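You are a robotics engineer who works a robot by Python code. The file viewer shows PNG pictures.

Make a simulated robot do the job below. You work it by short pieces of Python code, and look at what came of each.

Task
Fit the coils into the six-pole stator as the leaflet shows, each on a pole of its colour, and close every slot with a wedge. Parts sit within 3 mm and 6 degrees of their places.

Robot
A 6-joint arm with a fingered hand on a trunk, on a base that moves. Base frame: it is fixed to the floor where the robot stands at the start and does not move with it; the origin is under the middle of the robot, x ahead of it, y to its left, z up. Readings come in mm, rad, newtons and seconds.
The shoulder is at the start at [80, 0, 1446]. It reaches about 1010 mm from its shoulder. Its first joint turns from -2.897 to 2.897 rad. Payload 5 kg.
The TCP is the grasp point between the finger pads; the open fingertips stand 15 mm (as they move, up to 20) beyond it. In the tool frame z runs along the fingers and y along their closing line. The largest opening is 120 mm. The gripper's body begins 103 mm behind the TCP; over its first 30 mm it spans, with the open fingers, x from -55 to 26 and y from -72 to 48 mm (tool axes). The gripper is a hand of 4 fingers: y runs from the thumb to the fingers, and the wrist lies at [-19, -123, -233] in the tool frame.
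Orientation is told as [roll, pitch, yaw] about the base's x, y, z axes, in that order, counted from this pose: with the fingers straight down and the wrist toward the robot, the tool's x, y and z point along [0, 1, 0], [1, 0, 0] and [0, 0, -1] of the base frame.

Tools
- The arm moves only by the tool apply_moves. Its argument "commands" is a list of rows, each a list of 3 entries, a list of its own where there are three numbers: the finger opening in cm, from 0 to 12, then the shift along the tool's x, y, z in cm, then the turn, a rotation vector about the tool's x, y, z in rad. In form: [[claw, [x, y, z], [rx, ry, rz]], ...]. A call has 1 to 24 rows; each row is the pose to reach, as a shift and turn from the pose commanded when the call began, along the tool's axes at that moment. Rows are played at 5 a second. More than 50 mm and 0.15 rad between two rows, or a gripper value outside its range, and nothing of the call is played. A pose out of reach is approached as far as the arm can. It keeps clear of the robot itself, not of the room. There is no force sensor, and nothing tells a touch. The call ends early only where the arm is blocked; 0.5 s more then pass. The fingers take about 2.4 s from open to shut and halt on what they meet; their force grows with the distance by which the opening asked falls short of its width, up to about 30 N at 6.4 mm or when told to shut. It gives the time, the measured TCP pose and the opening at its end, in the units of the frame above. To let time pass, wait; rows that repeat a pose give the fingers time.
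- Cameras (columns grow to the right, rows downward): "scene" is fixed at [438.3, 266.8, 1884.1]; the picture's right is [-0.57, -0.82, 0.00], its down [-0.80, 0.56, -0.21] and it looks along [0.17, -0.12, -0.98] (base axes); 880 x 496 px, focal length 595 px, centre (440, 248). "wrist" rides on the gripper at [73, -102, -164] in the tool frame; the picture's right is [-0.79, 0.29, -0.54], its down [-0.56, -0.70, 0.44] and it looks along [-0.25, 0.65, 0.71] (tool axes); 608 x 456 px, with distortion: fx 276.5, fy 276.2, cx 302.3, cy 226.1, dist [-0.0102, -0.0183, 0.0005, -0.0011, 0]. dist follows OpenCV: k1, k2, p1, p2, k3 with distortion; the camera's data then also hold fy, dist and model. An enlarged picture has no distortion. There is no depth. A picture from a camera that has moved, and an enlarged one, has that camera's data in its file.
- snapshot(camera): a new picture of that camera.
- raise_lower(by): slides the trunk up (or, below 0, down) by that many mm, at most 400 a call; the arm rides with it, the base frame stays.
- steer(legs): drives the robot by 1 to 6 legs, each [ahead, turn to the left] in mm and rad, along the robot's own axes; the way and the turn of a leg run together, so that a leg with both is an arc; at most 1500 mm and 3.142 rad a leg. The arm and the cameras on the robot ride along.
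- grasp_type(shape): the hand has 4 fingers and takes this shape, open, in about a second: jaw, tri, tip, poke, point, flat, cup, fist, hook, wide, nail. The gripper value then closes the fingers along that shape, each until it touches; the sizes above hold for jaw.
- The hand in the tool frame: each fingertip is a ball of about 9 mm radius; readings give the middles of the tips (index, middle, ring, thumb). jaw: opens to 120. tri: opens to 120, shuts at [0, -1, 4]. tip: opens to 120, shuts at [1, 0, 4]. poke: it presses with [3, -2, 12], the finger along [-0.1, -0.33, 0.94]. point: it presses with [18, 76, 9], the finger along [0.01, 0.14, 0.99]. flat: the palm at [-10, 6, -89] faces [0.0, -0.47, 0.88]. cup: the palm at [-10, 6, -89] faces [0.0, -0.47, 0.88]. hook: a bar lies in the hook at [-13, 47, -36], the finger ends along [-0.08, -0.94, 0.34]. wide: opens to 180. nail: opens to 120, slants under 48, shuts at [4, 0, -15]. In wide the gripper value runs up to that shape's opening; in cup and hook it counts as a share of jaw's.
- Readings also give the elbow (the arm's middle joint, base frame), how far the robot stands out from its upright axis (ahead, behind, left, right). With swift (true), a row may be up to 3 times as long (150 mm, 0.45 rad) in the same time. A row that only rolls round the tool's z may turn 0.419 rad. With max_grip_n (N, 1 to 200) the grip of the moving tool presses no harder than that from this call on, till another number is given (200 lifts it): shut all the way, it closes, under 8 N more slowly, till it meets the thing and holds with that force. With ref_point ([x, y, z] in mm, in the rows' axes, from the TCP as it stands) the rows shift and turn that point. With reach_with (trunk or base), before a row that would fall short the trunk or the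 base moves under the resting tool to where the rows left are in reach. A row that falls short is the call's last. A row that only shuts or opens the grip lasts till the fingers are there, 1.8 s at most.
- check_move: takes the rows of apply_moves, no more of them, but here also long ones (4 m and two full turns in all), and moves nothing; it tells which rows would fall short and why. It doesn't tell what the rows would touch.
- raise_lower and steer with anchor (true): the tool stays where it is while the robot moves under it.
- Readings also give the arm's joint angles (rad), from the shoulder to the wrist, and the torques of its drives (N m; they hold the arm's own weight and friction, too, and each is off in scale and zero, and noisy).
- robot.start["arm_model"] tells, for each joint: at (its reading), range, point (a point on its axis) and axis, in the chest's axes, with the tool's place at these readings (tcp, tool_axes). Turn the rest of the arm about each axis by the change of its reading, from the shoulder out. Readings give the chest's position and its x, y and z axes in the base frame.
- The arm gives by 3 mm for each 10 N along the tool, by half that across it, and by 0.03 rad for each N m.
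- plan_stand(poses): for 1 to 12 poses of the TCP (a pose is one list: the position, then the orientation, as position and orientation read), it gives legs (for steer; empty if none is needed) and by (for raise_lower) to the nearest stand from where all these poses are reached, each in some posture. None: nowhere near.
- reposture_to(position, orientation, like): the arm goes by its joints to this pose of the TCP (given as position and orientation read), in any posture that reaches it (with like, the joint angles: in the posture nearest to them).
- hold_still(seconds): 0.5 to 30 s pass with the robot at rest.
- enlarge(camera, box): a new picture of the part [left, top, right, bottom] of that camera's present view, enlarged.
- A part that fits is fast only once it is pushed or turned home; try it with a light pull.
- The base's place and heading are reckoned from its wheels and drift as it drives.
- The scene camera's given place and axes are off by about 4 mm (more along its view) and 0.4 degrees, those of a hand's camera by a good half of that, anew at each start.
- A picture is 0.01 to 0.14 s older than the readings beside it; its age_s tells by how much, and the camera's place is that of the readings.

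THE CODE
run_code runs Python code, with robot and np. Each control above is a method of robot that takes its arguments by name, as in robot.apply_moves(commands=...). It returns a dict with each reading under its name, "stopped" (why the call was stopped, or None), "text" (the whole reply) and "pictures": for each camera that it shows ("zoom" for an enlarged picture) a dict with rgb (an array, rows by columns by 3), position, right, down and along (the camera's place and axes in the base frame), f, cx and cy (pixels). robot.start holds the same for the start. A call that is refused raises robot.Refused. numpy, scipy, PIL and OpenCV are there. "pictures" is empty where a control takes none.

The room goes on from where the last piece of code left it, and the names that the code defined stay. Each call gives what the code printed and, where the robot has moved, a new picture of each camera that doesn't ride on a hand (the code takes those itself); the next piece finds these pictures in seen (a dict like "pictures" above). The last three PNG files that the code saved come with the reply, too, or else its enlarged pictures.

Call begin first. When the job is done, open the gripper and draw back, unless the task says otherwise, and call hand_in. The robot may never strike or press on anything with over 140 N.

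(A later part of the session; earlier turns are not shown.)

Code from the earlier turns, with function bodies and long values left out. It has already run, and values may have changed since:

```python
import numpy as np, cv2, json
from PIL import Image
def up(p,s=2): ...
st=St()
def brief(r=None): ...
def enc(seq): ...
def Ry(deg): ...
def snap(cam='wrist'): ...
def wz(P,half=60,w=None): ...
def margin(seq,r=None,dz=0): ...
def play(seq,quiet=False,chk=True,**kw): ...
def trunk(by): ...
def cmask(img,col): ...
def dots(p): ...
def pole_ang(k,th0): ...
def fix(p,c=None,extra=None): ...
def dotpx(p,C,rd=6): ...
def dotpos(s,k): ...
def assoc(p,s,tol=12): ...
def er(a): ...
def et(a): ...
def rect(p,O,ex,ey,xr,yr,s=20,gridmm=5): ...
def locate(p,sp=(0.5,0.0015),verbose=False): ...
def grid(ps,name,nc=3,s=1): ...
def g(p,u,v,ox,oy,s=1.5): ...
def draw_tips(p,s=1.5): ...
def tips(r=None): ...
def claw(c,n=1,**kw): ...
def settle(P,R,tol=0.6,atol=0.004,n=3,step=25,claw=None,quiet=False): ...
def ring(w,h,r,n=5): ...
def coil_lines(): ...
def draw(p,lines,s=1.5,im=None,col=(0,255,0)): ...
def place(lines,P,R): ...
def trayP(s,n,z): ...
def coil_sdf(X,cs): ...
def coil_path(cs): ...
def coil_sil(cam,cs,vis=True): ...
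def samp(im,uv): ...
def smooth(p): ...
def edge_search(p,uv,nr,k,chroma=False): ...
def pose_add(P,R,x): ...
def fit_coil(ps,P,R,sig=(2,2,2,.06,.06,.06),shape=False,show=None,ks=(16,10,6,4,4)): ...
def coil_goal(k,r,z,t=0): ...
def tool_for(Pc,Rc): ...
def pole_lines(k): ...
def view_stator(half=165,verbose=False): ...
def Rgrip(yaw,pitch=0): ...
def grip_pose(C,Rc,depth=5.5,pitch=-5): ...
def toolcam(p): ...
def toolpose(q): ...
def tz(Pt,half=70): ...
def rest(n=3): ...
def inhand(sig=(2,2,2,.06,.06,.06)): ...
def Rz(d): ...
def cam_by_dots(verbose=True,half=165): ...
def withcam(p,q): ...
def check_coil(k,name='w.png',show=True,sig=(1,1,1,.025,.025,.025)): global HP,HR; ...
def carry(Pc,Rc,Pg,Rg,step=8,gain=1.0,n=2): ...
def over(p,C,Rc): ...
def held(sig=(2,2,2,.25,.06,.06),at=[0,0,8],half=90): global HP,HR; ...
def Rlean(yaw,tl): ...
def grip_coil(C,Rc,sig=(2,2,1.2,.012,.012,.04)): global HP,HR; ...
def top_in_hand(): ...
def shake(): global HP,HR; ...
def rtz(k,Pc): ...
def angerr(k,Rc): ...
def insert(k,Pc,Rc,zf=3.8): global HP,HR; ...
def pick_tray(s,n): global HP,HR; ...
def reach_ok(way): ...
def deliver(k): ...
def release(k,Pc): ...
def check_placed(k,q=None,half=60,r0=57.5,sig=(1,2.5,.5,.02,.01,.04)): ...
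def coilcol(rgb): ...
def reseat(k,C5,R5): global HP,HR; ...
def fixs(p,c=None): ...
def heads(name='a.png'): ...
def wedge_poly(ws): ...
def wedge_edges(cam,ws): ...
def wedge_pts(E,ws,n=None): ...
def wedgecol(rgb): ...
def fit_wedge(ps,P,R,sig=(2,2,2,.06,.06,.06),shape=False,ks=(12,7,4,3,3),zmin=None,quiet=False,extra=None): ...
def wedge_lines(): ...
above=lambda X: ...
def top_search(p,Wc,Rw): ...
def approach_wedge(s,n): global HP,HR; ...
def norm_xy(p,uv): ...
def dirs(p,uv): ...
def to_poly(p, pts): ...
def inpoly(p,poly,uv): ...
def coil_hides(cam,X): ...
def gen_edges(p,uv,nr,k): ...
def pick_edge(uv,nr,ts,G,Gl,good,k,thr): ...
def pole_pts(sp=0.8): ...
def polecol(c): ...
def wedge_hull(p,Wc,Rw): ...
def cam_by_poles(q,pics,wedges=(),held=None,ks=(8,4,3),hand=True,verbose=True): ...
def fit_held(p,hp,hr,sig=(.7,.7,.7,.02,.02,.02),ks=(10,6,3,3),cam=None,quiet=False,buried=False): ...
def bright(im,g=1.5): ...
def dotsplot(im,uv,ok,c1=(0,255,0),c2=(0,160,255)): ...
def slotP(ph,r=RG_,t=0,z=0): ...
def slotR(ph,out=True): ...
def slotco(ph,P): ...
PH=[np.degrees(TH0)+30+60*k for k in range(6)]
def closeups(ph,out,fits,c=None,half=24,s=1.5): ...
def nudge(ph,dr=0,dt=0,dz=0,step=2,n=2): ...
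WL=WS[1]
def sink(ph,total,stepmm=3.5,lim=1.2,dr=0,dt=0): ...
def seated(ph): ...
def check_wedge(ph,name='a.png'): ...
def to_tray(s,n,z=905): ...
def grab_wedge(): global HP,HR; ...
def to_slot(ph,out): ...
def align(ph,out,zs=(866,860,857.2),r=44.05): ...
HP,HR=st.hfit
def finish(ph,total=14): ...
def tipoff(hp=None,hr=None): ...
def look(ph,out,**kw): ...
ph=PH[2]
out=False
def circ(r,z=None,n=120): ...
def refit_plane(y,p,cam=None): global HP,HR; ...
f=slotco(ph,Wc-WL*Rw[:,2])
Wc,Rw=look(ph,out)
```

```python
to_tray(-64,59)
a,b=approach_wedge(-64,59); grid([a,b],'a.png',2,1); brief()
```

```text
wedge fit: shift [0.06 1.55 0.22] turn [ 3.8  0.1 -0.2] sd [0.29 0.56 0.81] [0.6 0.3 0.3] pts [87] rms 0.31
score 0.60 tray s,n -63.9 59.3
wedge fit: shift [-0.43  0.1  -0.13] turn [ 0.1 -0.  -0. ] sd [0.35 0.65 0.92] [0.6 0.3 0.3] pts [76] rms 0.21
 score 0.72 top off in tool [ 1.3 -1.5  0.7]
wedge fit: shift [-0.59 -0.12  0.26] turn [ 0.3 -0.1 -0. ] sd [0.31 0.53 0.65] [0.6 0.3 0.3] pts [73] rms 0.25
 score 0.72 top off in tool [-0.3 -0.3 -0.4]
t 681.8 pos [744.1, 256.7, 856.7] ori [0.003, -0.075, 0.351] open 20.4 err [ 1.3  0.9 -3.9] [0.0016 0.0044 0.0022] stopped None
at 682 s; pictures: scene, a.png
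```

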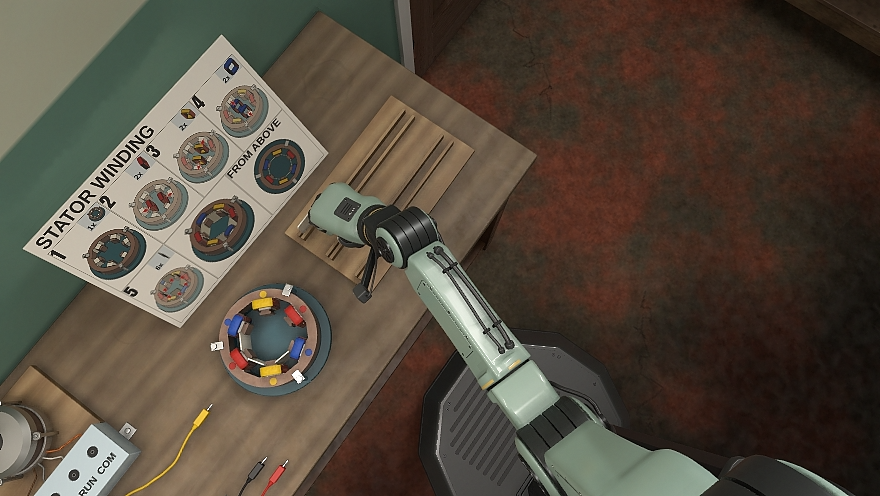

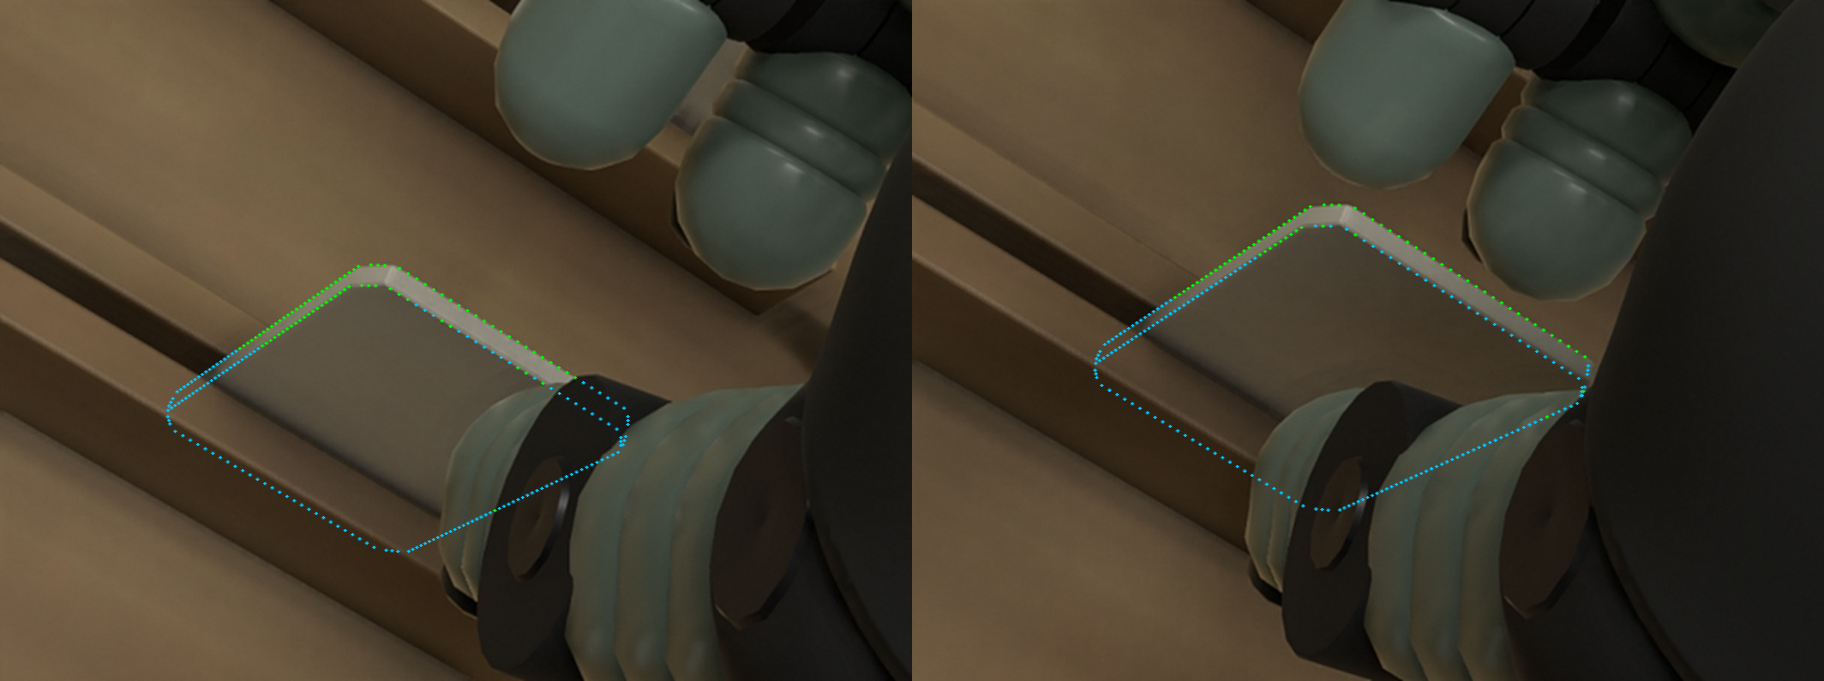

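```python
grab_wedge(); TL=[np.array(st.r['fingertips'])]; print(tipoff(), 'plane y %.2f'%(((HP-[0.3,0,4.1])@HR[:,1])/HR[1,1]))
pT4=tz([0,0,16],56)
```

```text
open 0.0 gap -0.9 [[11.3, 6.7, 5.0], [-10.2, 7.3, 5.0], [-0.1, -10.1, 3.0]] t 684.6
open 0.0 gap -0.9 [[11.3, 6.7, 5.0], [-10.2, 7.3, 5.0], [-0.1, -10.1, 3.0]] t 685.3
held: shift [ 0.09 -0.69 -0.32] turn [-4.8  0.9  0.2] sd [0.32 0.59 1.09] [0.2 0.1 0.2] pts 148 rms 0.44
held: shift [ 0.1   0.23 -0.34] turn [-0.1  0.1  0.1] sd [0.34 0.68 1.03] [0.2 0.1 0.2] pts 152 rms 0.41
HP [-0.65 -1.55 22.56] foot [-0.3  -3.96 49.21] top [-1.    0.85 -4.09] rot [-5.2  0.7 -0.1]
(np.float64(2.250386148380734), np.float64(11.243033099954454), array([6.61978373, 6.86473787])) plane y 0.12
at 690 s; pictures: scene, a.png
```

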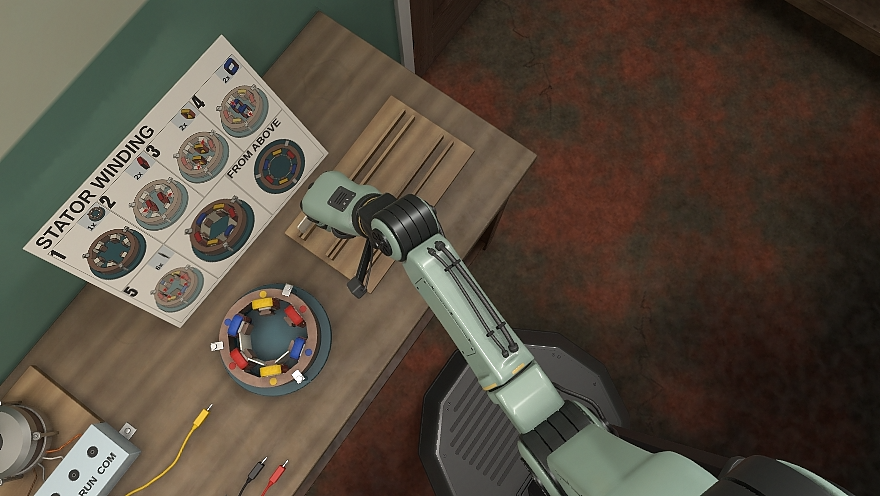

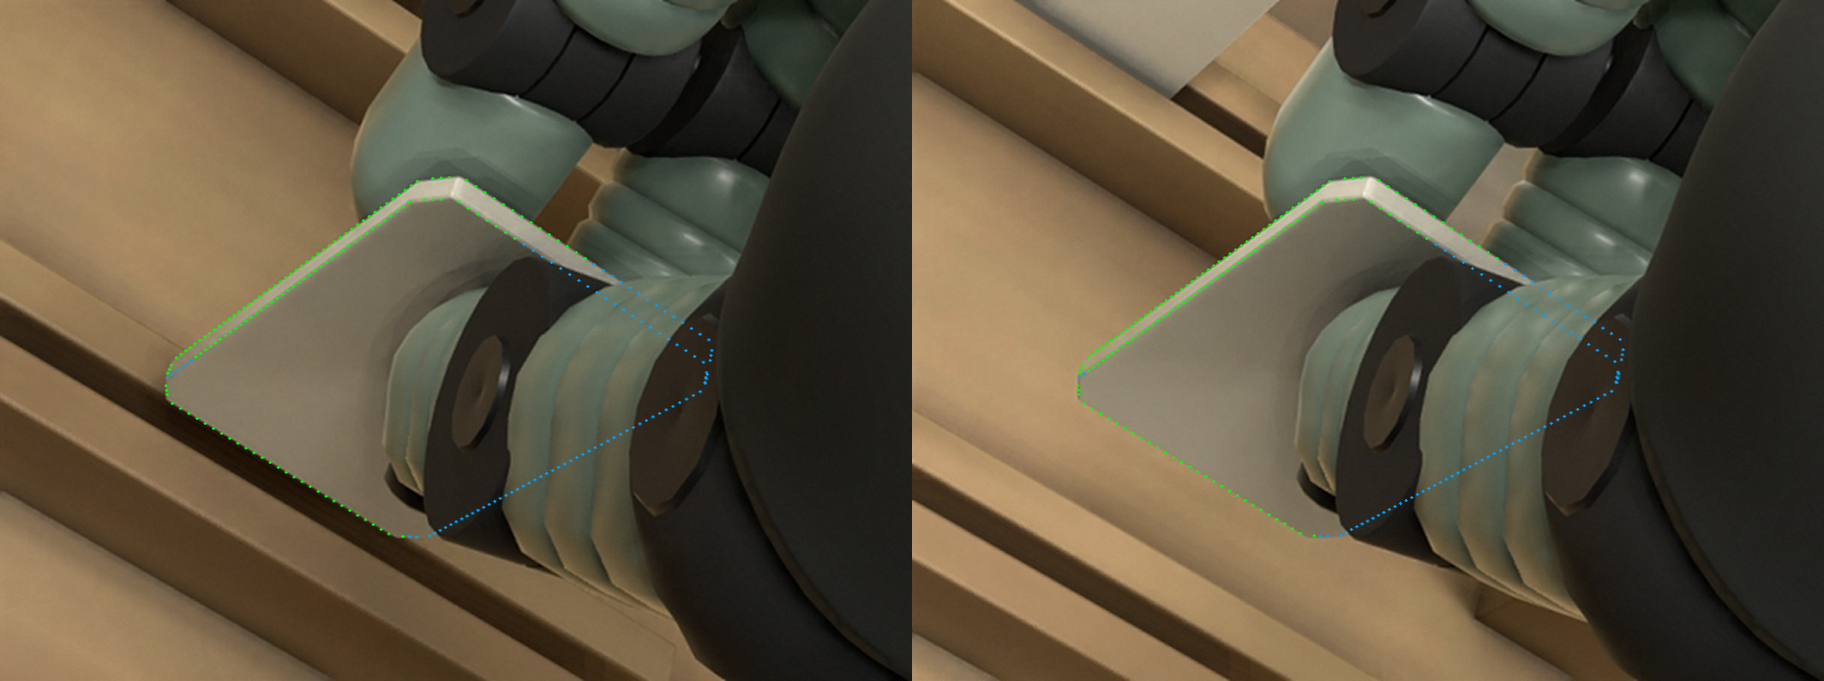

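```python
refit_plane(-0.6,pT4)
ph=PH[3]; out=False
to_slot(ph,out); Wc,Rw=align(ph,out,zs=(868,861,857.4))
Image.fromarray(draw(st.m,sum([pole_lines(k) for k in range(6)],[]),1.5,bright(up(st.m,1.5)))).save('b.png')
```

```text
held: shift [ 0.15  0.07 -0.13] turn [ 0.2 -0.1 -0.1] sd [0.04 0.05 0.08] [0.  0.1 0.2] pts 152 rms 0.41
  HP [-0.34 -2.11 21.53] foot [-0.04 -4.41 48.19] rot [-4.9  0.6 -0.2]
vis-cmd [ 1.33  0.33 -1.77] | foot [ 42.88   0.93 876.23] rot [ 0.17  0.16 -0.08] pts [48, 50] tq [-0.63, 10.82, -0.12, 9.64, 1.24, 0.81, 0.29]
   in hand: foot moved [-0.79  0.29  0.27] top [ 0.49 -0.25  0.25] turn [0.6 1.4 0.6] -> foot [ 42.6    0.14 876.5 ]
vis-cmd [ 1.01  0.76 -1.52] | foot [ 43.76  -0.69 868.25] rot [0.04 0.25 0.38] pts [8, 16] tq [-0.53, 11.31, -0.07, 9.58, 1.25, 0.84, 0.25]
   in hand: foot moved [-0.79  0.26  0.32] top [ 0.47 -0.3   0.3 ] turn [0.6 1.3 0.6] -> foot [ 43.5   -1.48 868.58]
vis-cmd [ 1.29  0.7  -2.11] | foot [ 44.05   0.47 860.41] rot [-0.08 -0.24 -0.13] pts [0, 10] tq [-0.57, 10.92, -0.19, 9.43, 1.22, 0.81, 0.24]
   in hand: foot moved [-0.78  0.27  0.27] top [ 0.48 -0.29  0.25] turn [0.6 1.3 0.4] -> foot [ 43.78  -0.3  860.68]
vis-cmd [ 1.38  0.87 -1.21] | foot [ 43.81  -0.17 858.3 ] rot [ 0.05  0.21 -0.1 ] pts [0, 10] tq [-0.56, 10.73, -0.19, 9.65, 1.23, 0.77, 0.3]
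   in hand: foot moved [-0.78  0.27  0.3 ] top [ 0.46 -0.29  0.29] turn [0.6 1.3 0.6] -> foot [ 43.55  -0.94 858.6 ]
at 699 s; pictures: scene, a.png, b.png
```

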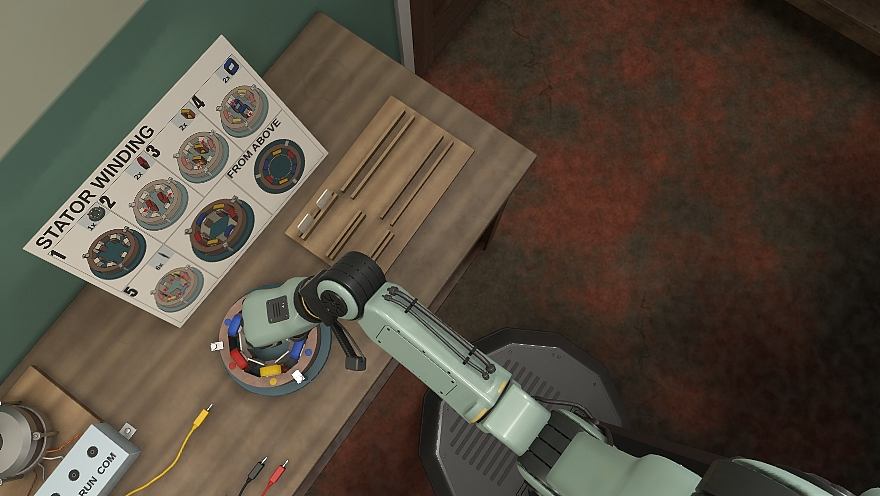

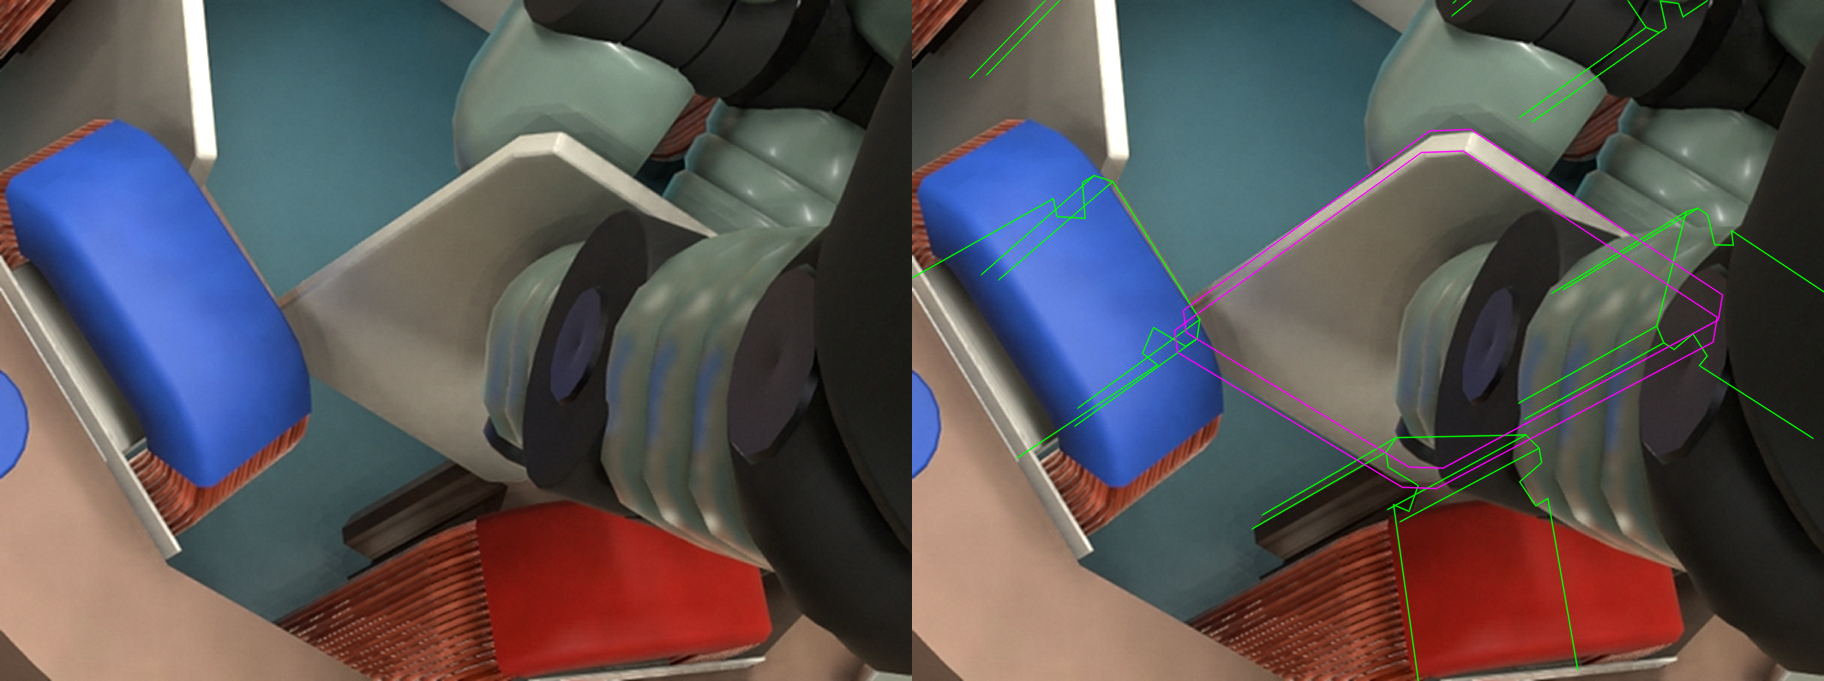

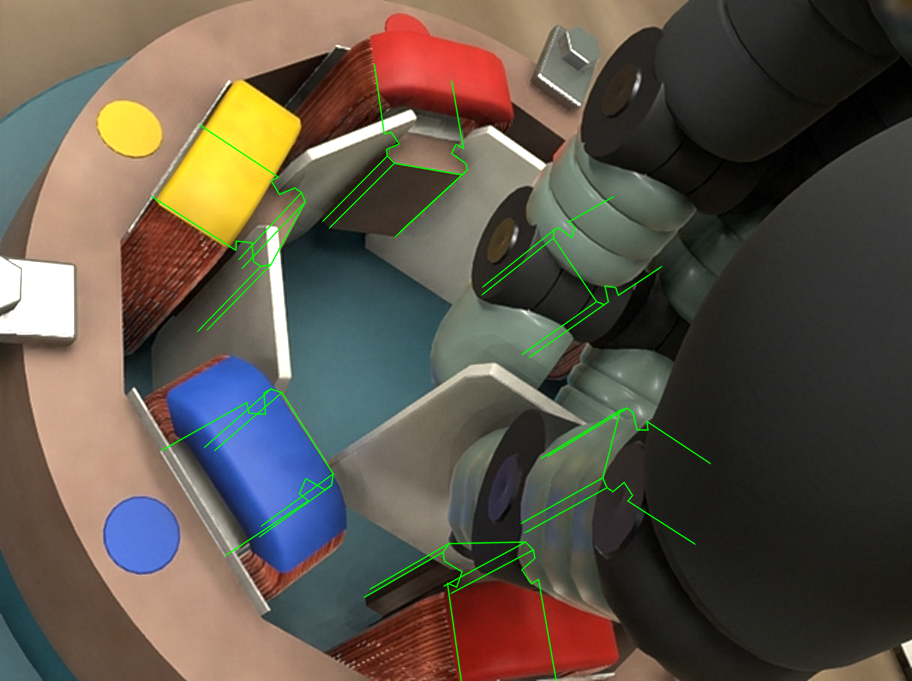

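```python
HP,HR=st.hfit; refit_plane(-0.6,st.pc,st.c)
Pm,Rm=toolpose(st.c); Wc=Pm+Rm@HP; Rw=Rm@HR; print(slotco(ph,Wc-WL*Rw[:,2]))
carry(Wc,Rw,slotP(ph,r=44.05,z=856.8+WL),slotR(ph,out),step=3,n=2)
Wc,Rw=look(ph,out)
grid(closeups(ph,out,[(HP,HR)],half=30),'b.png',2,1)
```

```text
held: shift [-0.05 -0.02  0.04] turn [-0.1  0.   0. ] sd [0.05 0.05 0.08] [0.1 0.1 0.2] pts 123 rms 0.42
  HP [-0.27 -1.94 21.53] foot [ 0.67 -3.99 48.19] rot [-4.4  2.   0.3]
[ 43.39631517  -0.87612862 858.3248244 ]
vis-cmd [ 1.33  0.81 -1.41] | foot [ 43.87   0.01 856.59] rot [ 0.27 -0.09  0.12] pts [0, 9] tq [-0.4, 11.15, -0.21, 9.6, 1.18, 0.85, 0.27]
   in hand: foot moved [-0.1  -0.13  0.22] top [-0.07 -0.16  0.22] turn [0. 0. 0.] -> foot [ 44.    -0.08 856.81]
at 700 s; pictures: scene, a.png, b.png
```

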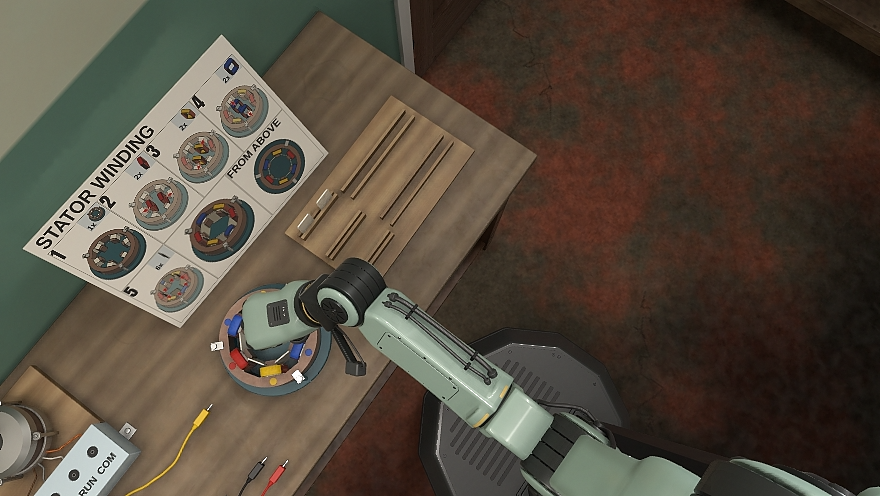

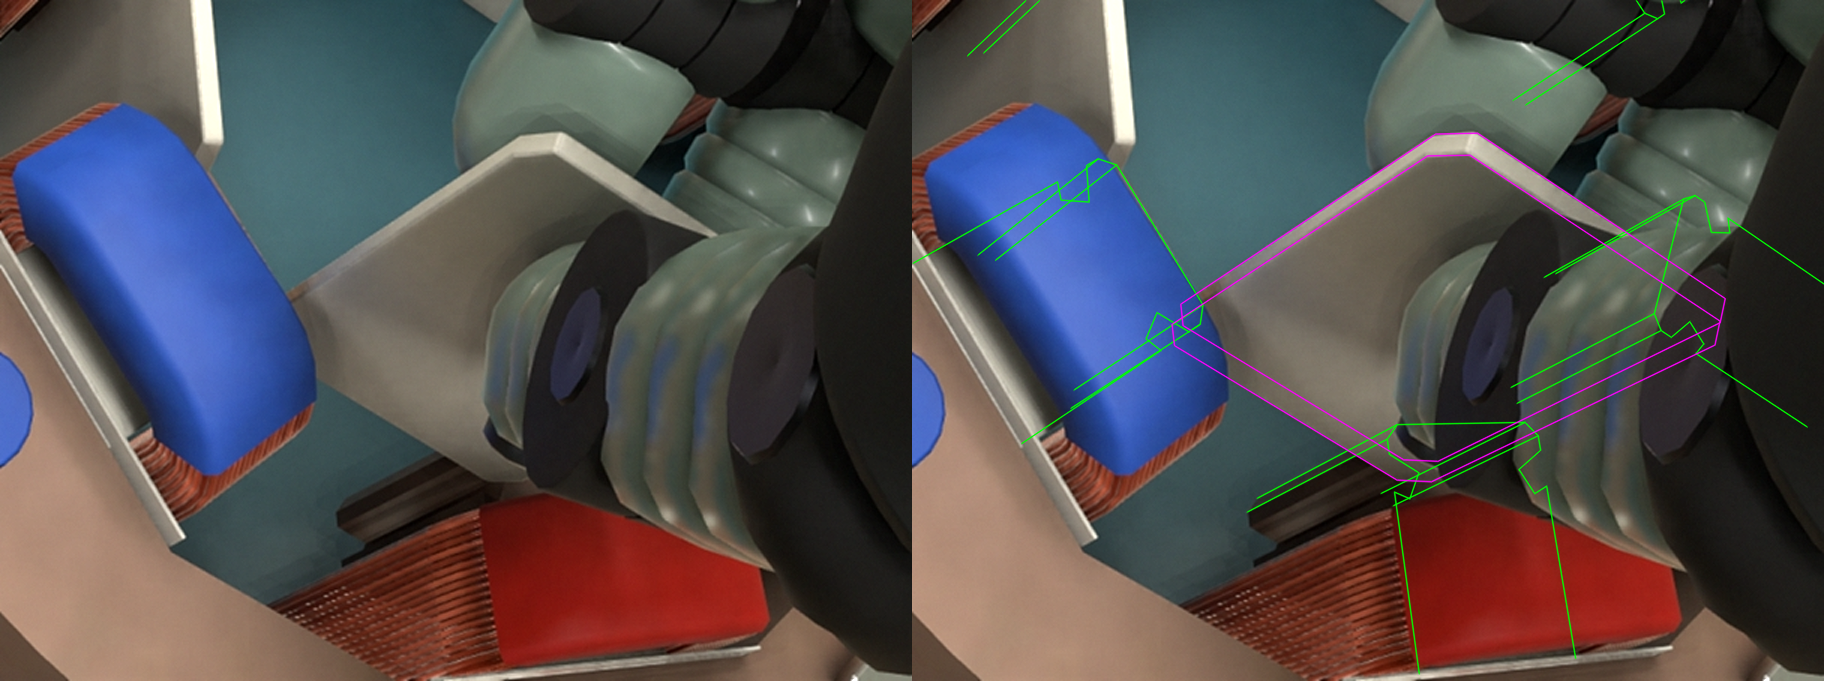

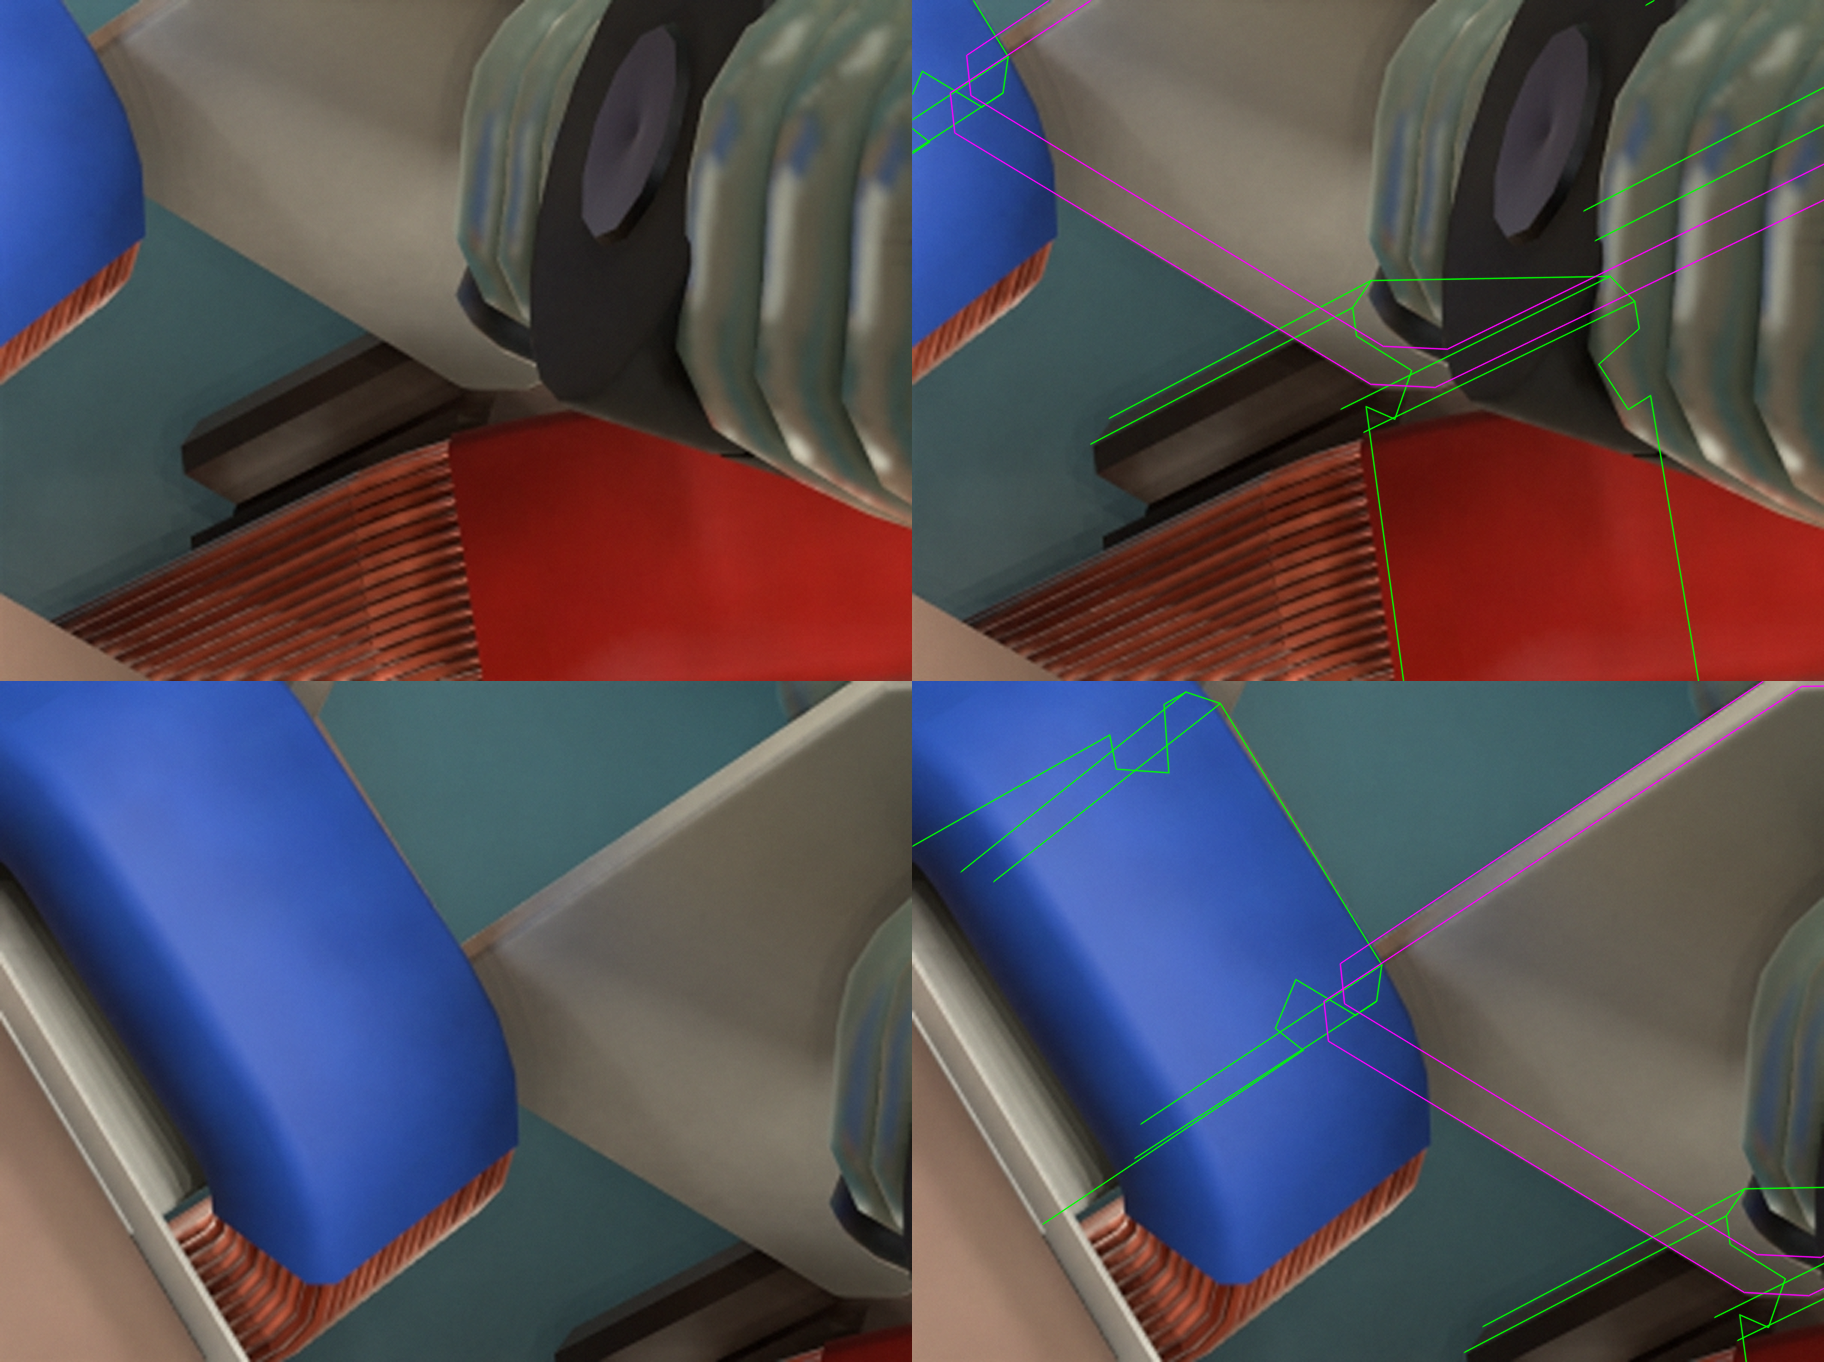

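```python
nudge(ph,0,0,-3.6,step=1.2); Wc,Rw=look(ph,out)
```

```text
vis-cmd [ 1.44  1.   -0.99] | foot [ 43.69   0.07 853.41] rot [ 0.24 -0.13  0.11] pts [0, 9] tq [-0.52, 10.76, -0.22, 9.56, 1.17, 0.83, 0.29]
   in hand: foot moved [-0.06  0.02 -0.05] top [ 0.    0.07 -0.05] turn [-0.1  0.1  0.3] -> foot [ 43.67   0.01 853.36]
at 701 s; pictures: scene, a.png
```

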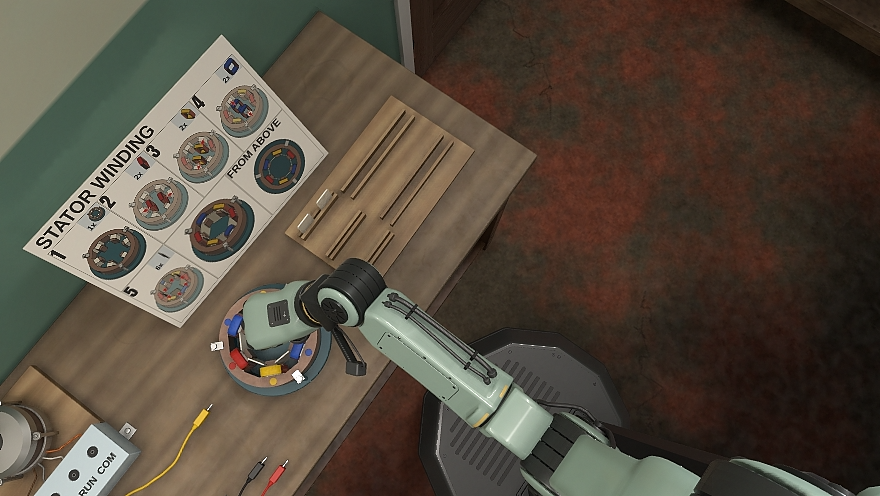

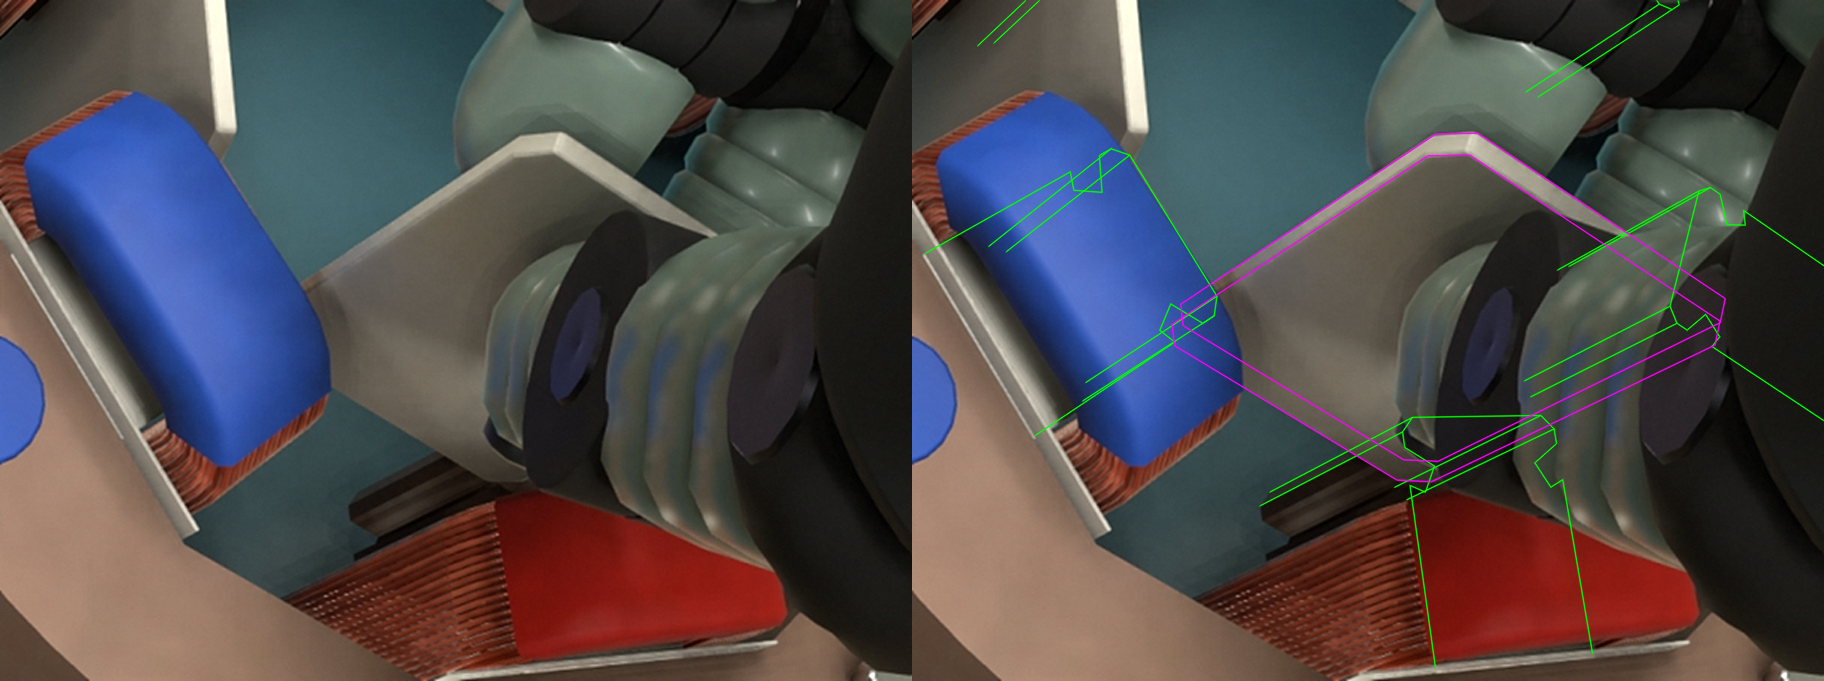

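```python
if sink(ph,5,stepmm=2.5): print(finish(ph,9))
```

```text
down 2.5 dq [-0.13  0.06  0.    0.07 -0.04 -0.03  0.03]
 down 5.0 dq [-0.01 -0.06 -0.06  0.17 -0.04 -0.06 -0.01]
 down 3.5 dq [-0.06 -0.28  0.12  0.05  0.03  0.05  0.01]
 down 7.0 dq [-0.16  0.    0.01 -0.02  0.03  0.03  0.01]
 down 9.0 dq [ 0.04 -0.09  0.06  0.01  0.06  0.02  0.03]
open 0.0 gap -0.8 [[11.1, 8.1, 5.7], [-11.5, 6.3, 4.5], [-1.1, -10.0, 3.5]] t 707.2
open 5.0 gap 6.8 [[11.5, 11.7, 5.1], [-10.9, 12.2, 5.4], [-0.2, -12.8, 4.1]] t 708.9
open 9.9 gap 12.9 [[12.1, 14.4, 5.0], [-11.1, 15.5, 5.5], [0.5, -16.0, 4.8]] t 709.9
True
at 712 s; pictures: scene, a.png
```

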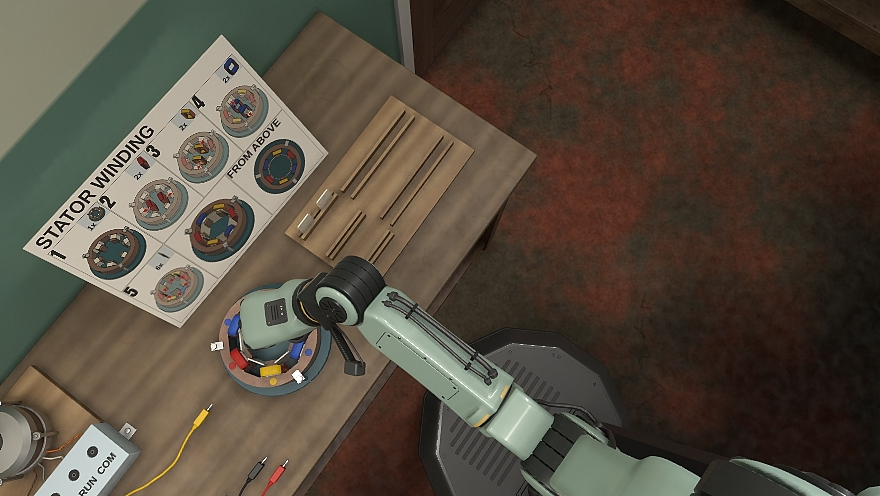

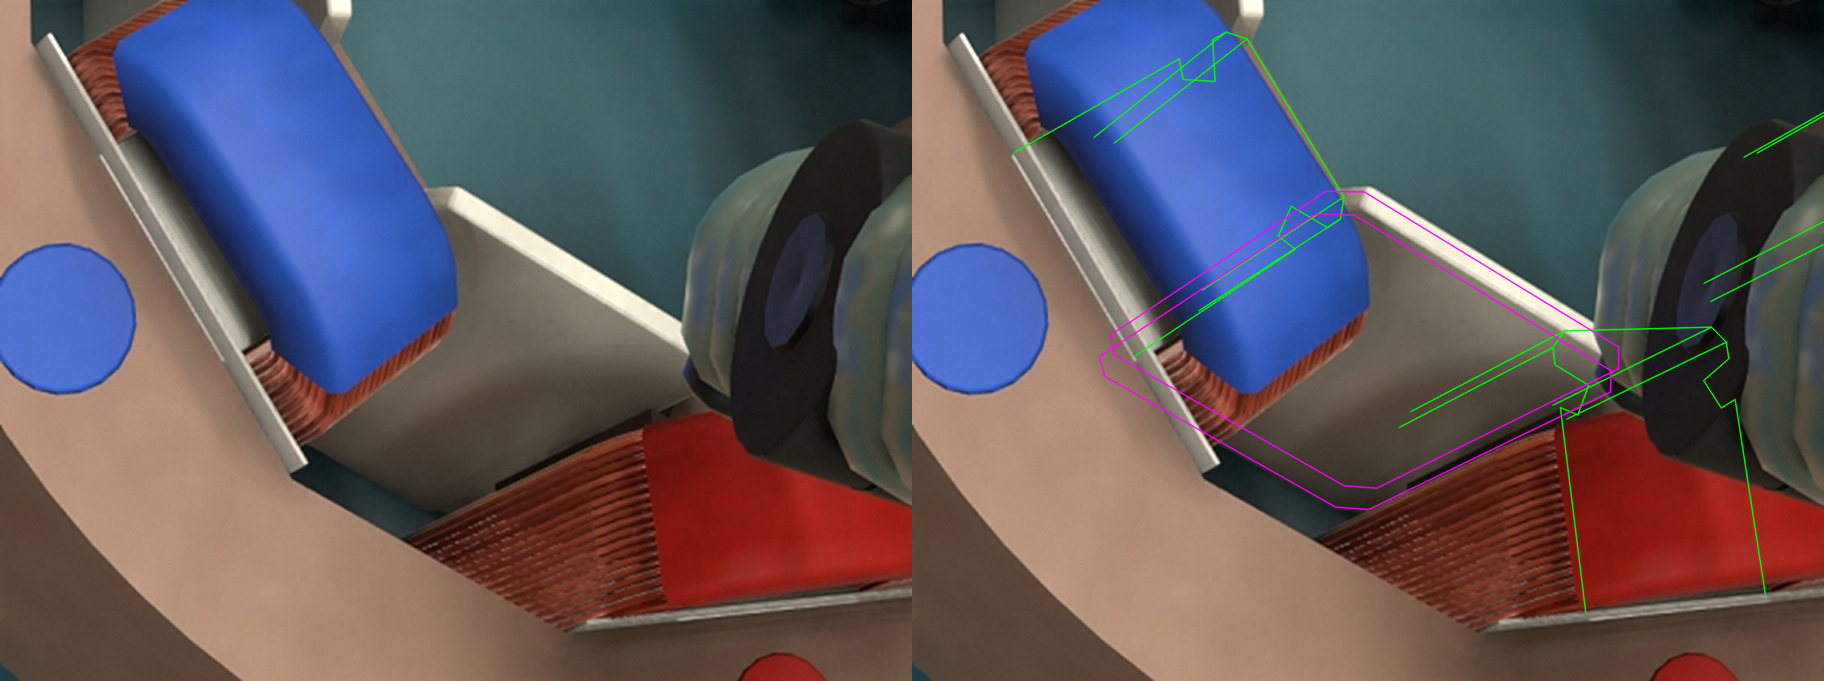

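```python
to_tray(-90,124)
a,b=approach_wedge(-90,124); grid([a,b],'a.png',2,1); brief()
```

```text
wedge fit: shift [-0.28 -0.82  0.09] turn [-0.9 -0.2 -0.3] sd [0.33 0.72 0.94] [0.7 0.3 0.2] pts [109] rms 0.21
score 0.69 tray s,n -87.8 126.4
wedge fit: shift [-0.1   0.15 -0.13] turn [-0.1 -0.1  0.2] sd [0.34 0.72 0.88] [0.6 0.3 0.3] pts [117] rms 0.28
 score 0.67 top off in tool [-0.4 -0.9  1.6]
wedge fit: shift [-0.42 -0.38 -0.02] turn [ 0.1 -0.1  0. ] sd [0.34 0.74 0.88] [0.6 0.3 0.3] pts [108] rms 0.27
 score 0.71 top off in tool [ 0.6  0.5 -0.1]
t 720.4 pos [800.6, 302.2, 857.5] ori [0.009, -0.076, 0.354] open 17.4 err [-0.2  1.6 -2.3] [0.0075 0.0055 0.0056] stopped None
at 720 s; pictures: scene, a.png
```

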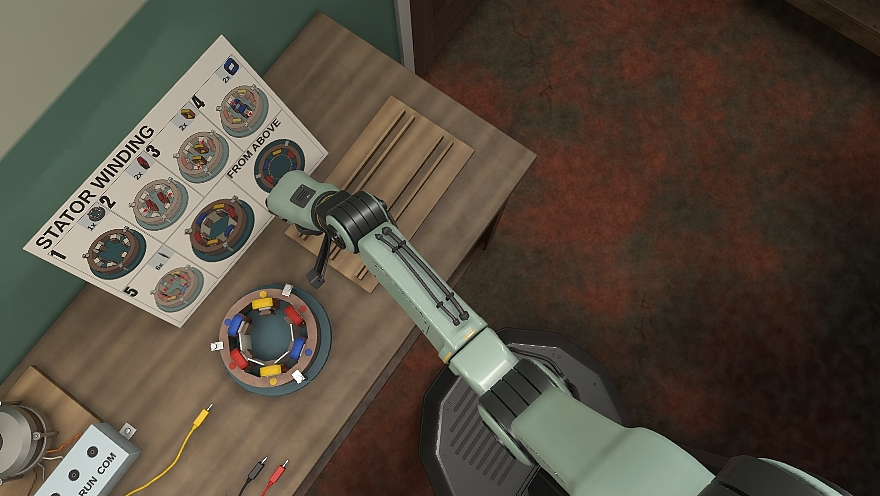

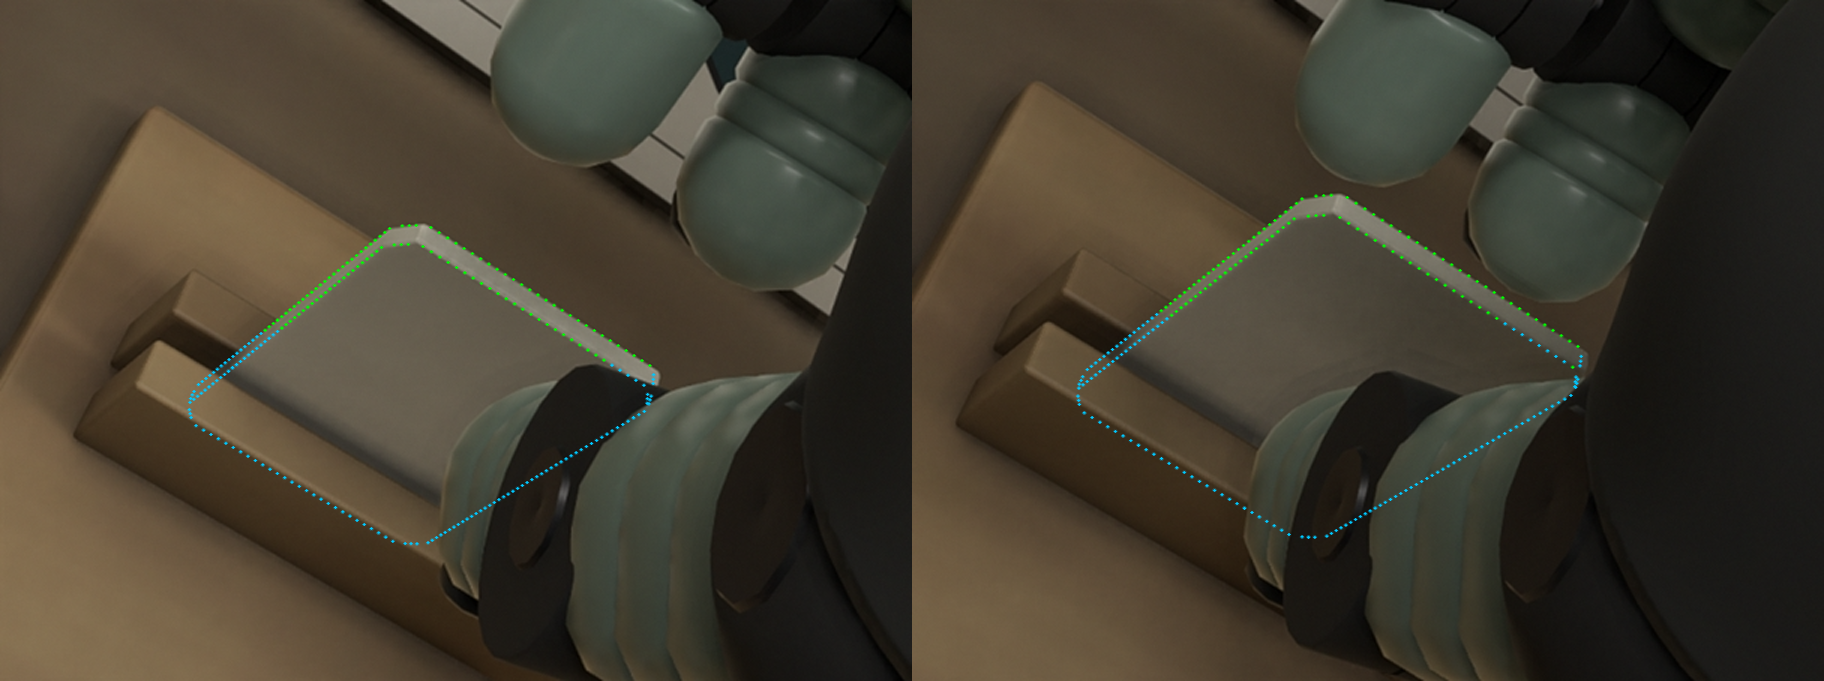

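```python
grab_wedge(); TL=[np.array(st.r['fingertips'])]; print(tipoff(), 'plane y %.2f'%(((HP-[0.3,0,4.1])@HR[:,1])/HR[1,1]))
pT5=tz([0,0,16],56)
```

```text
open 0.4 gap -0.1 [[10.7, 7.5, 4.2], [-12.4, 8.4, 4.8], [-0.5, -10.0, 3.1]] t 723.0
open 0.4 gap -0.1 [[10.7, 7.5, 4.2], [-12.4, 8.4, 4.8], [-0.5, -10.0, 3.1]] t 723.7
held: shift [-0.25  0.99  1.1 ] turn [-2.2  1.5  0.9] sd [0.27 0.6  0.9 ] [0.2 0.1 0.2] pts 156 rms 0.39
held: shift [-0.13 -0.28  0.46] turn [ 0.3 -0.1 -0.1] sd [0.26 0.55 0.76] [0.2 0.1 0.1] pts 152 rms 0.35
HP [ 0.58 -1.66 20.58] foot [ 0.9  -4.99 47.13] top [ 0.27  1.67 -5.96] rot [-7.1  0.7  0. ]
(np.float64(1.312251293054283), np.float64(10.155491780137162), array([7.06210365, 7.99987474])) plane y 0.41
at 728 s; pictures: scene, a.png
```

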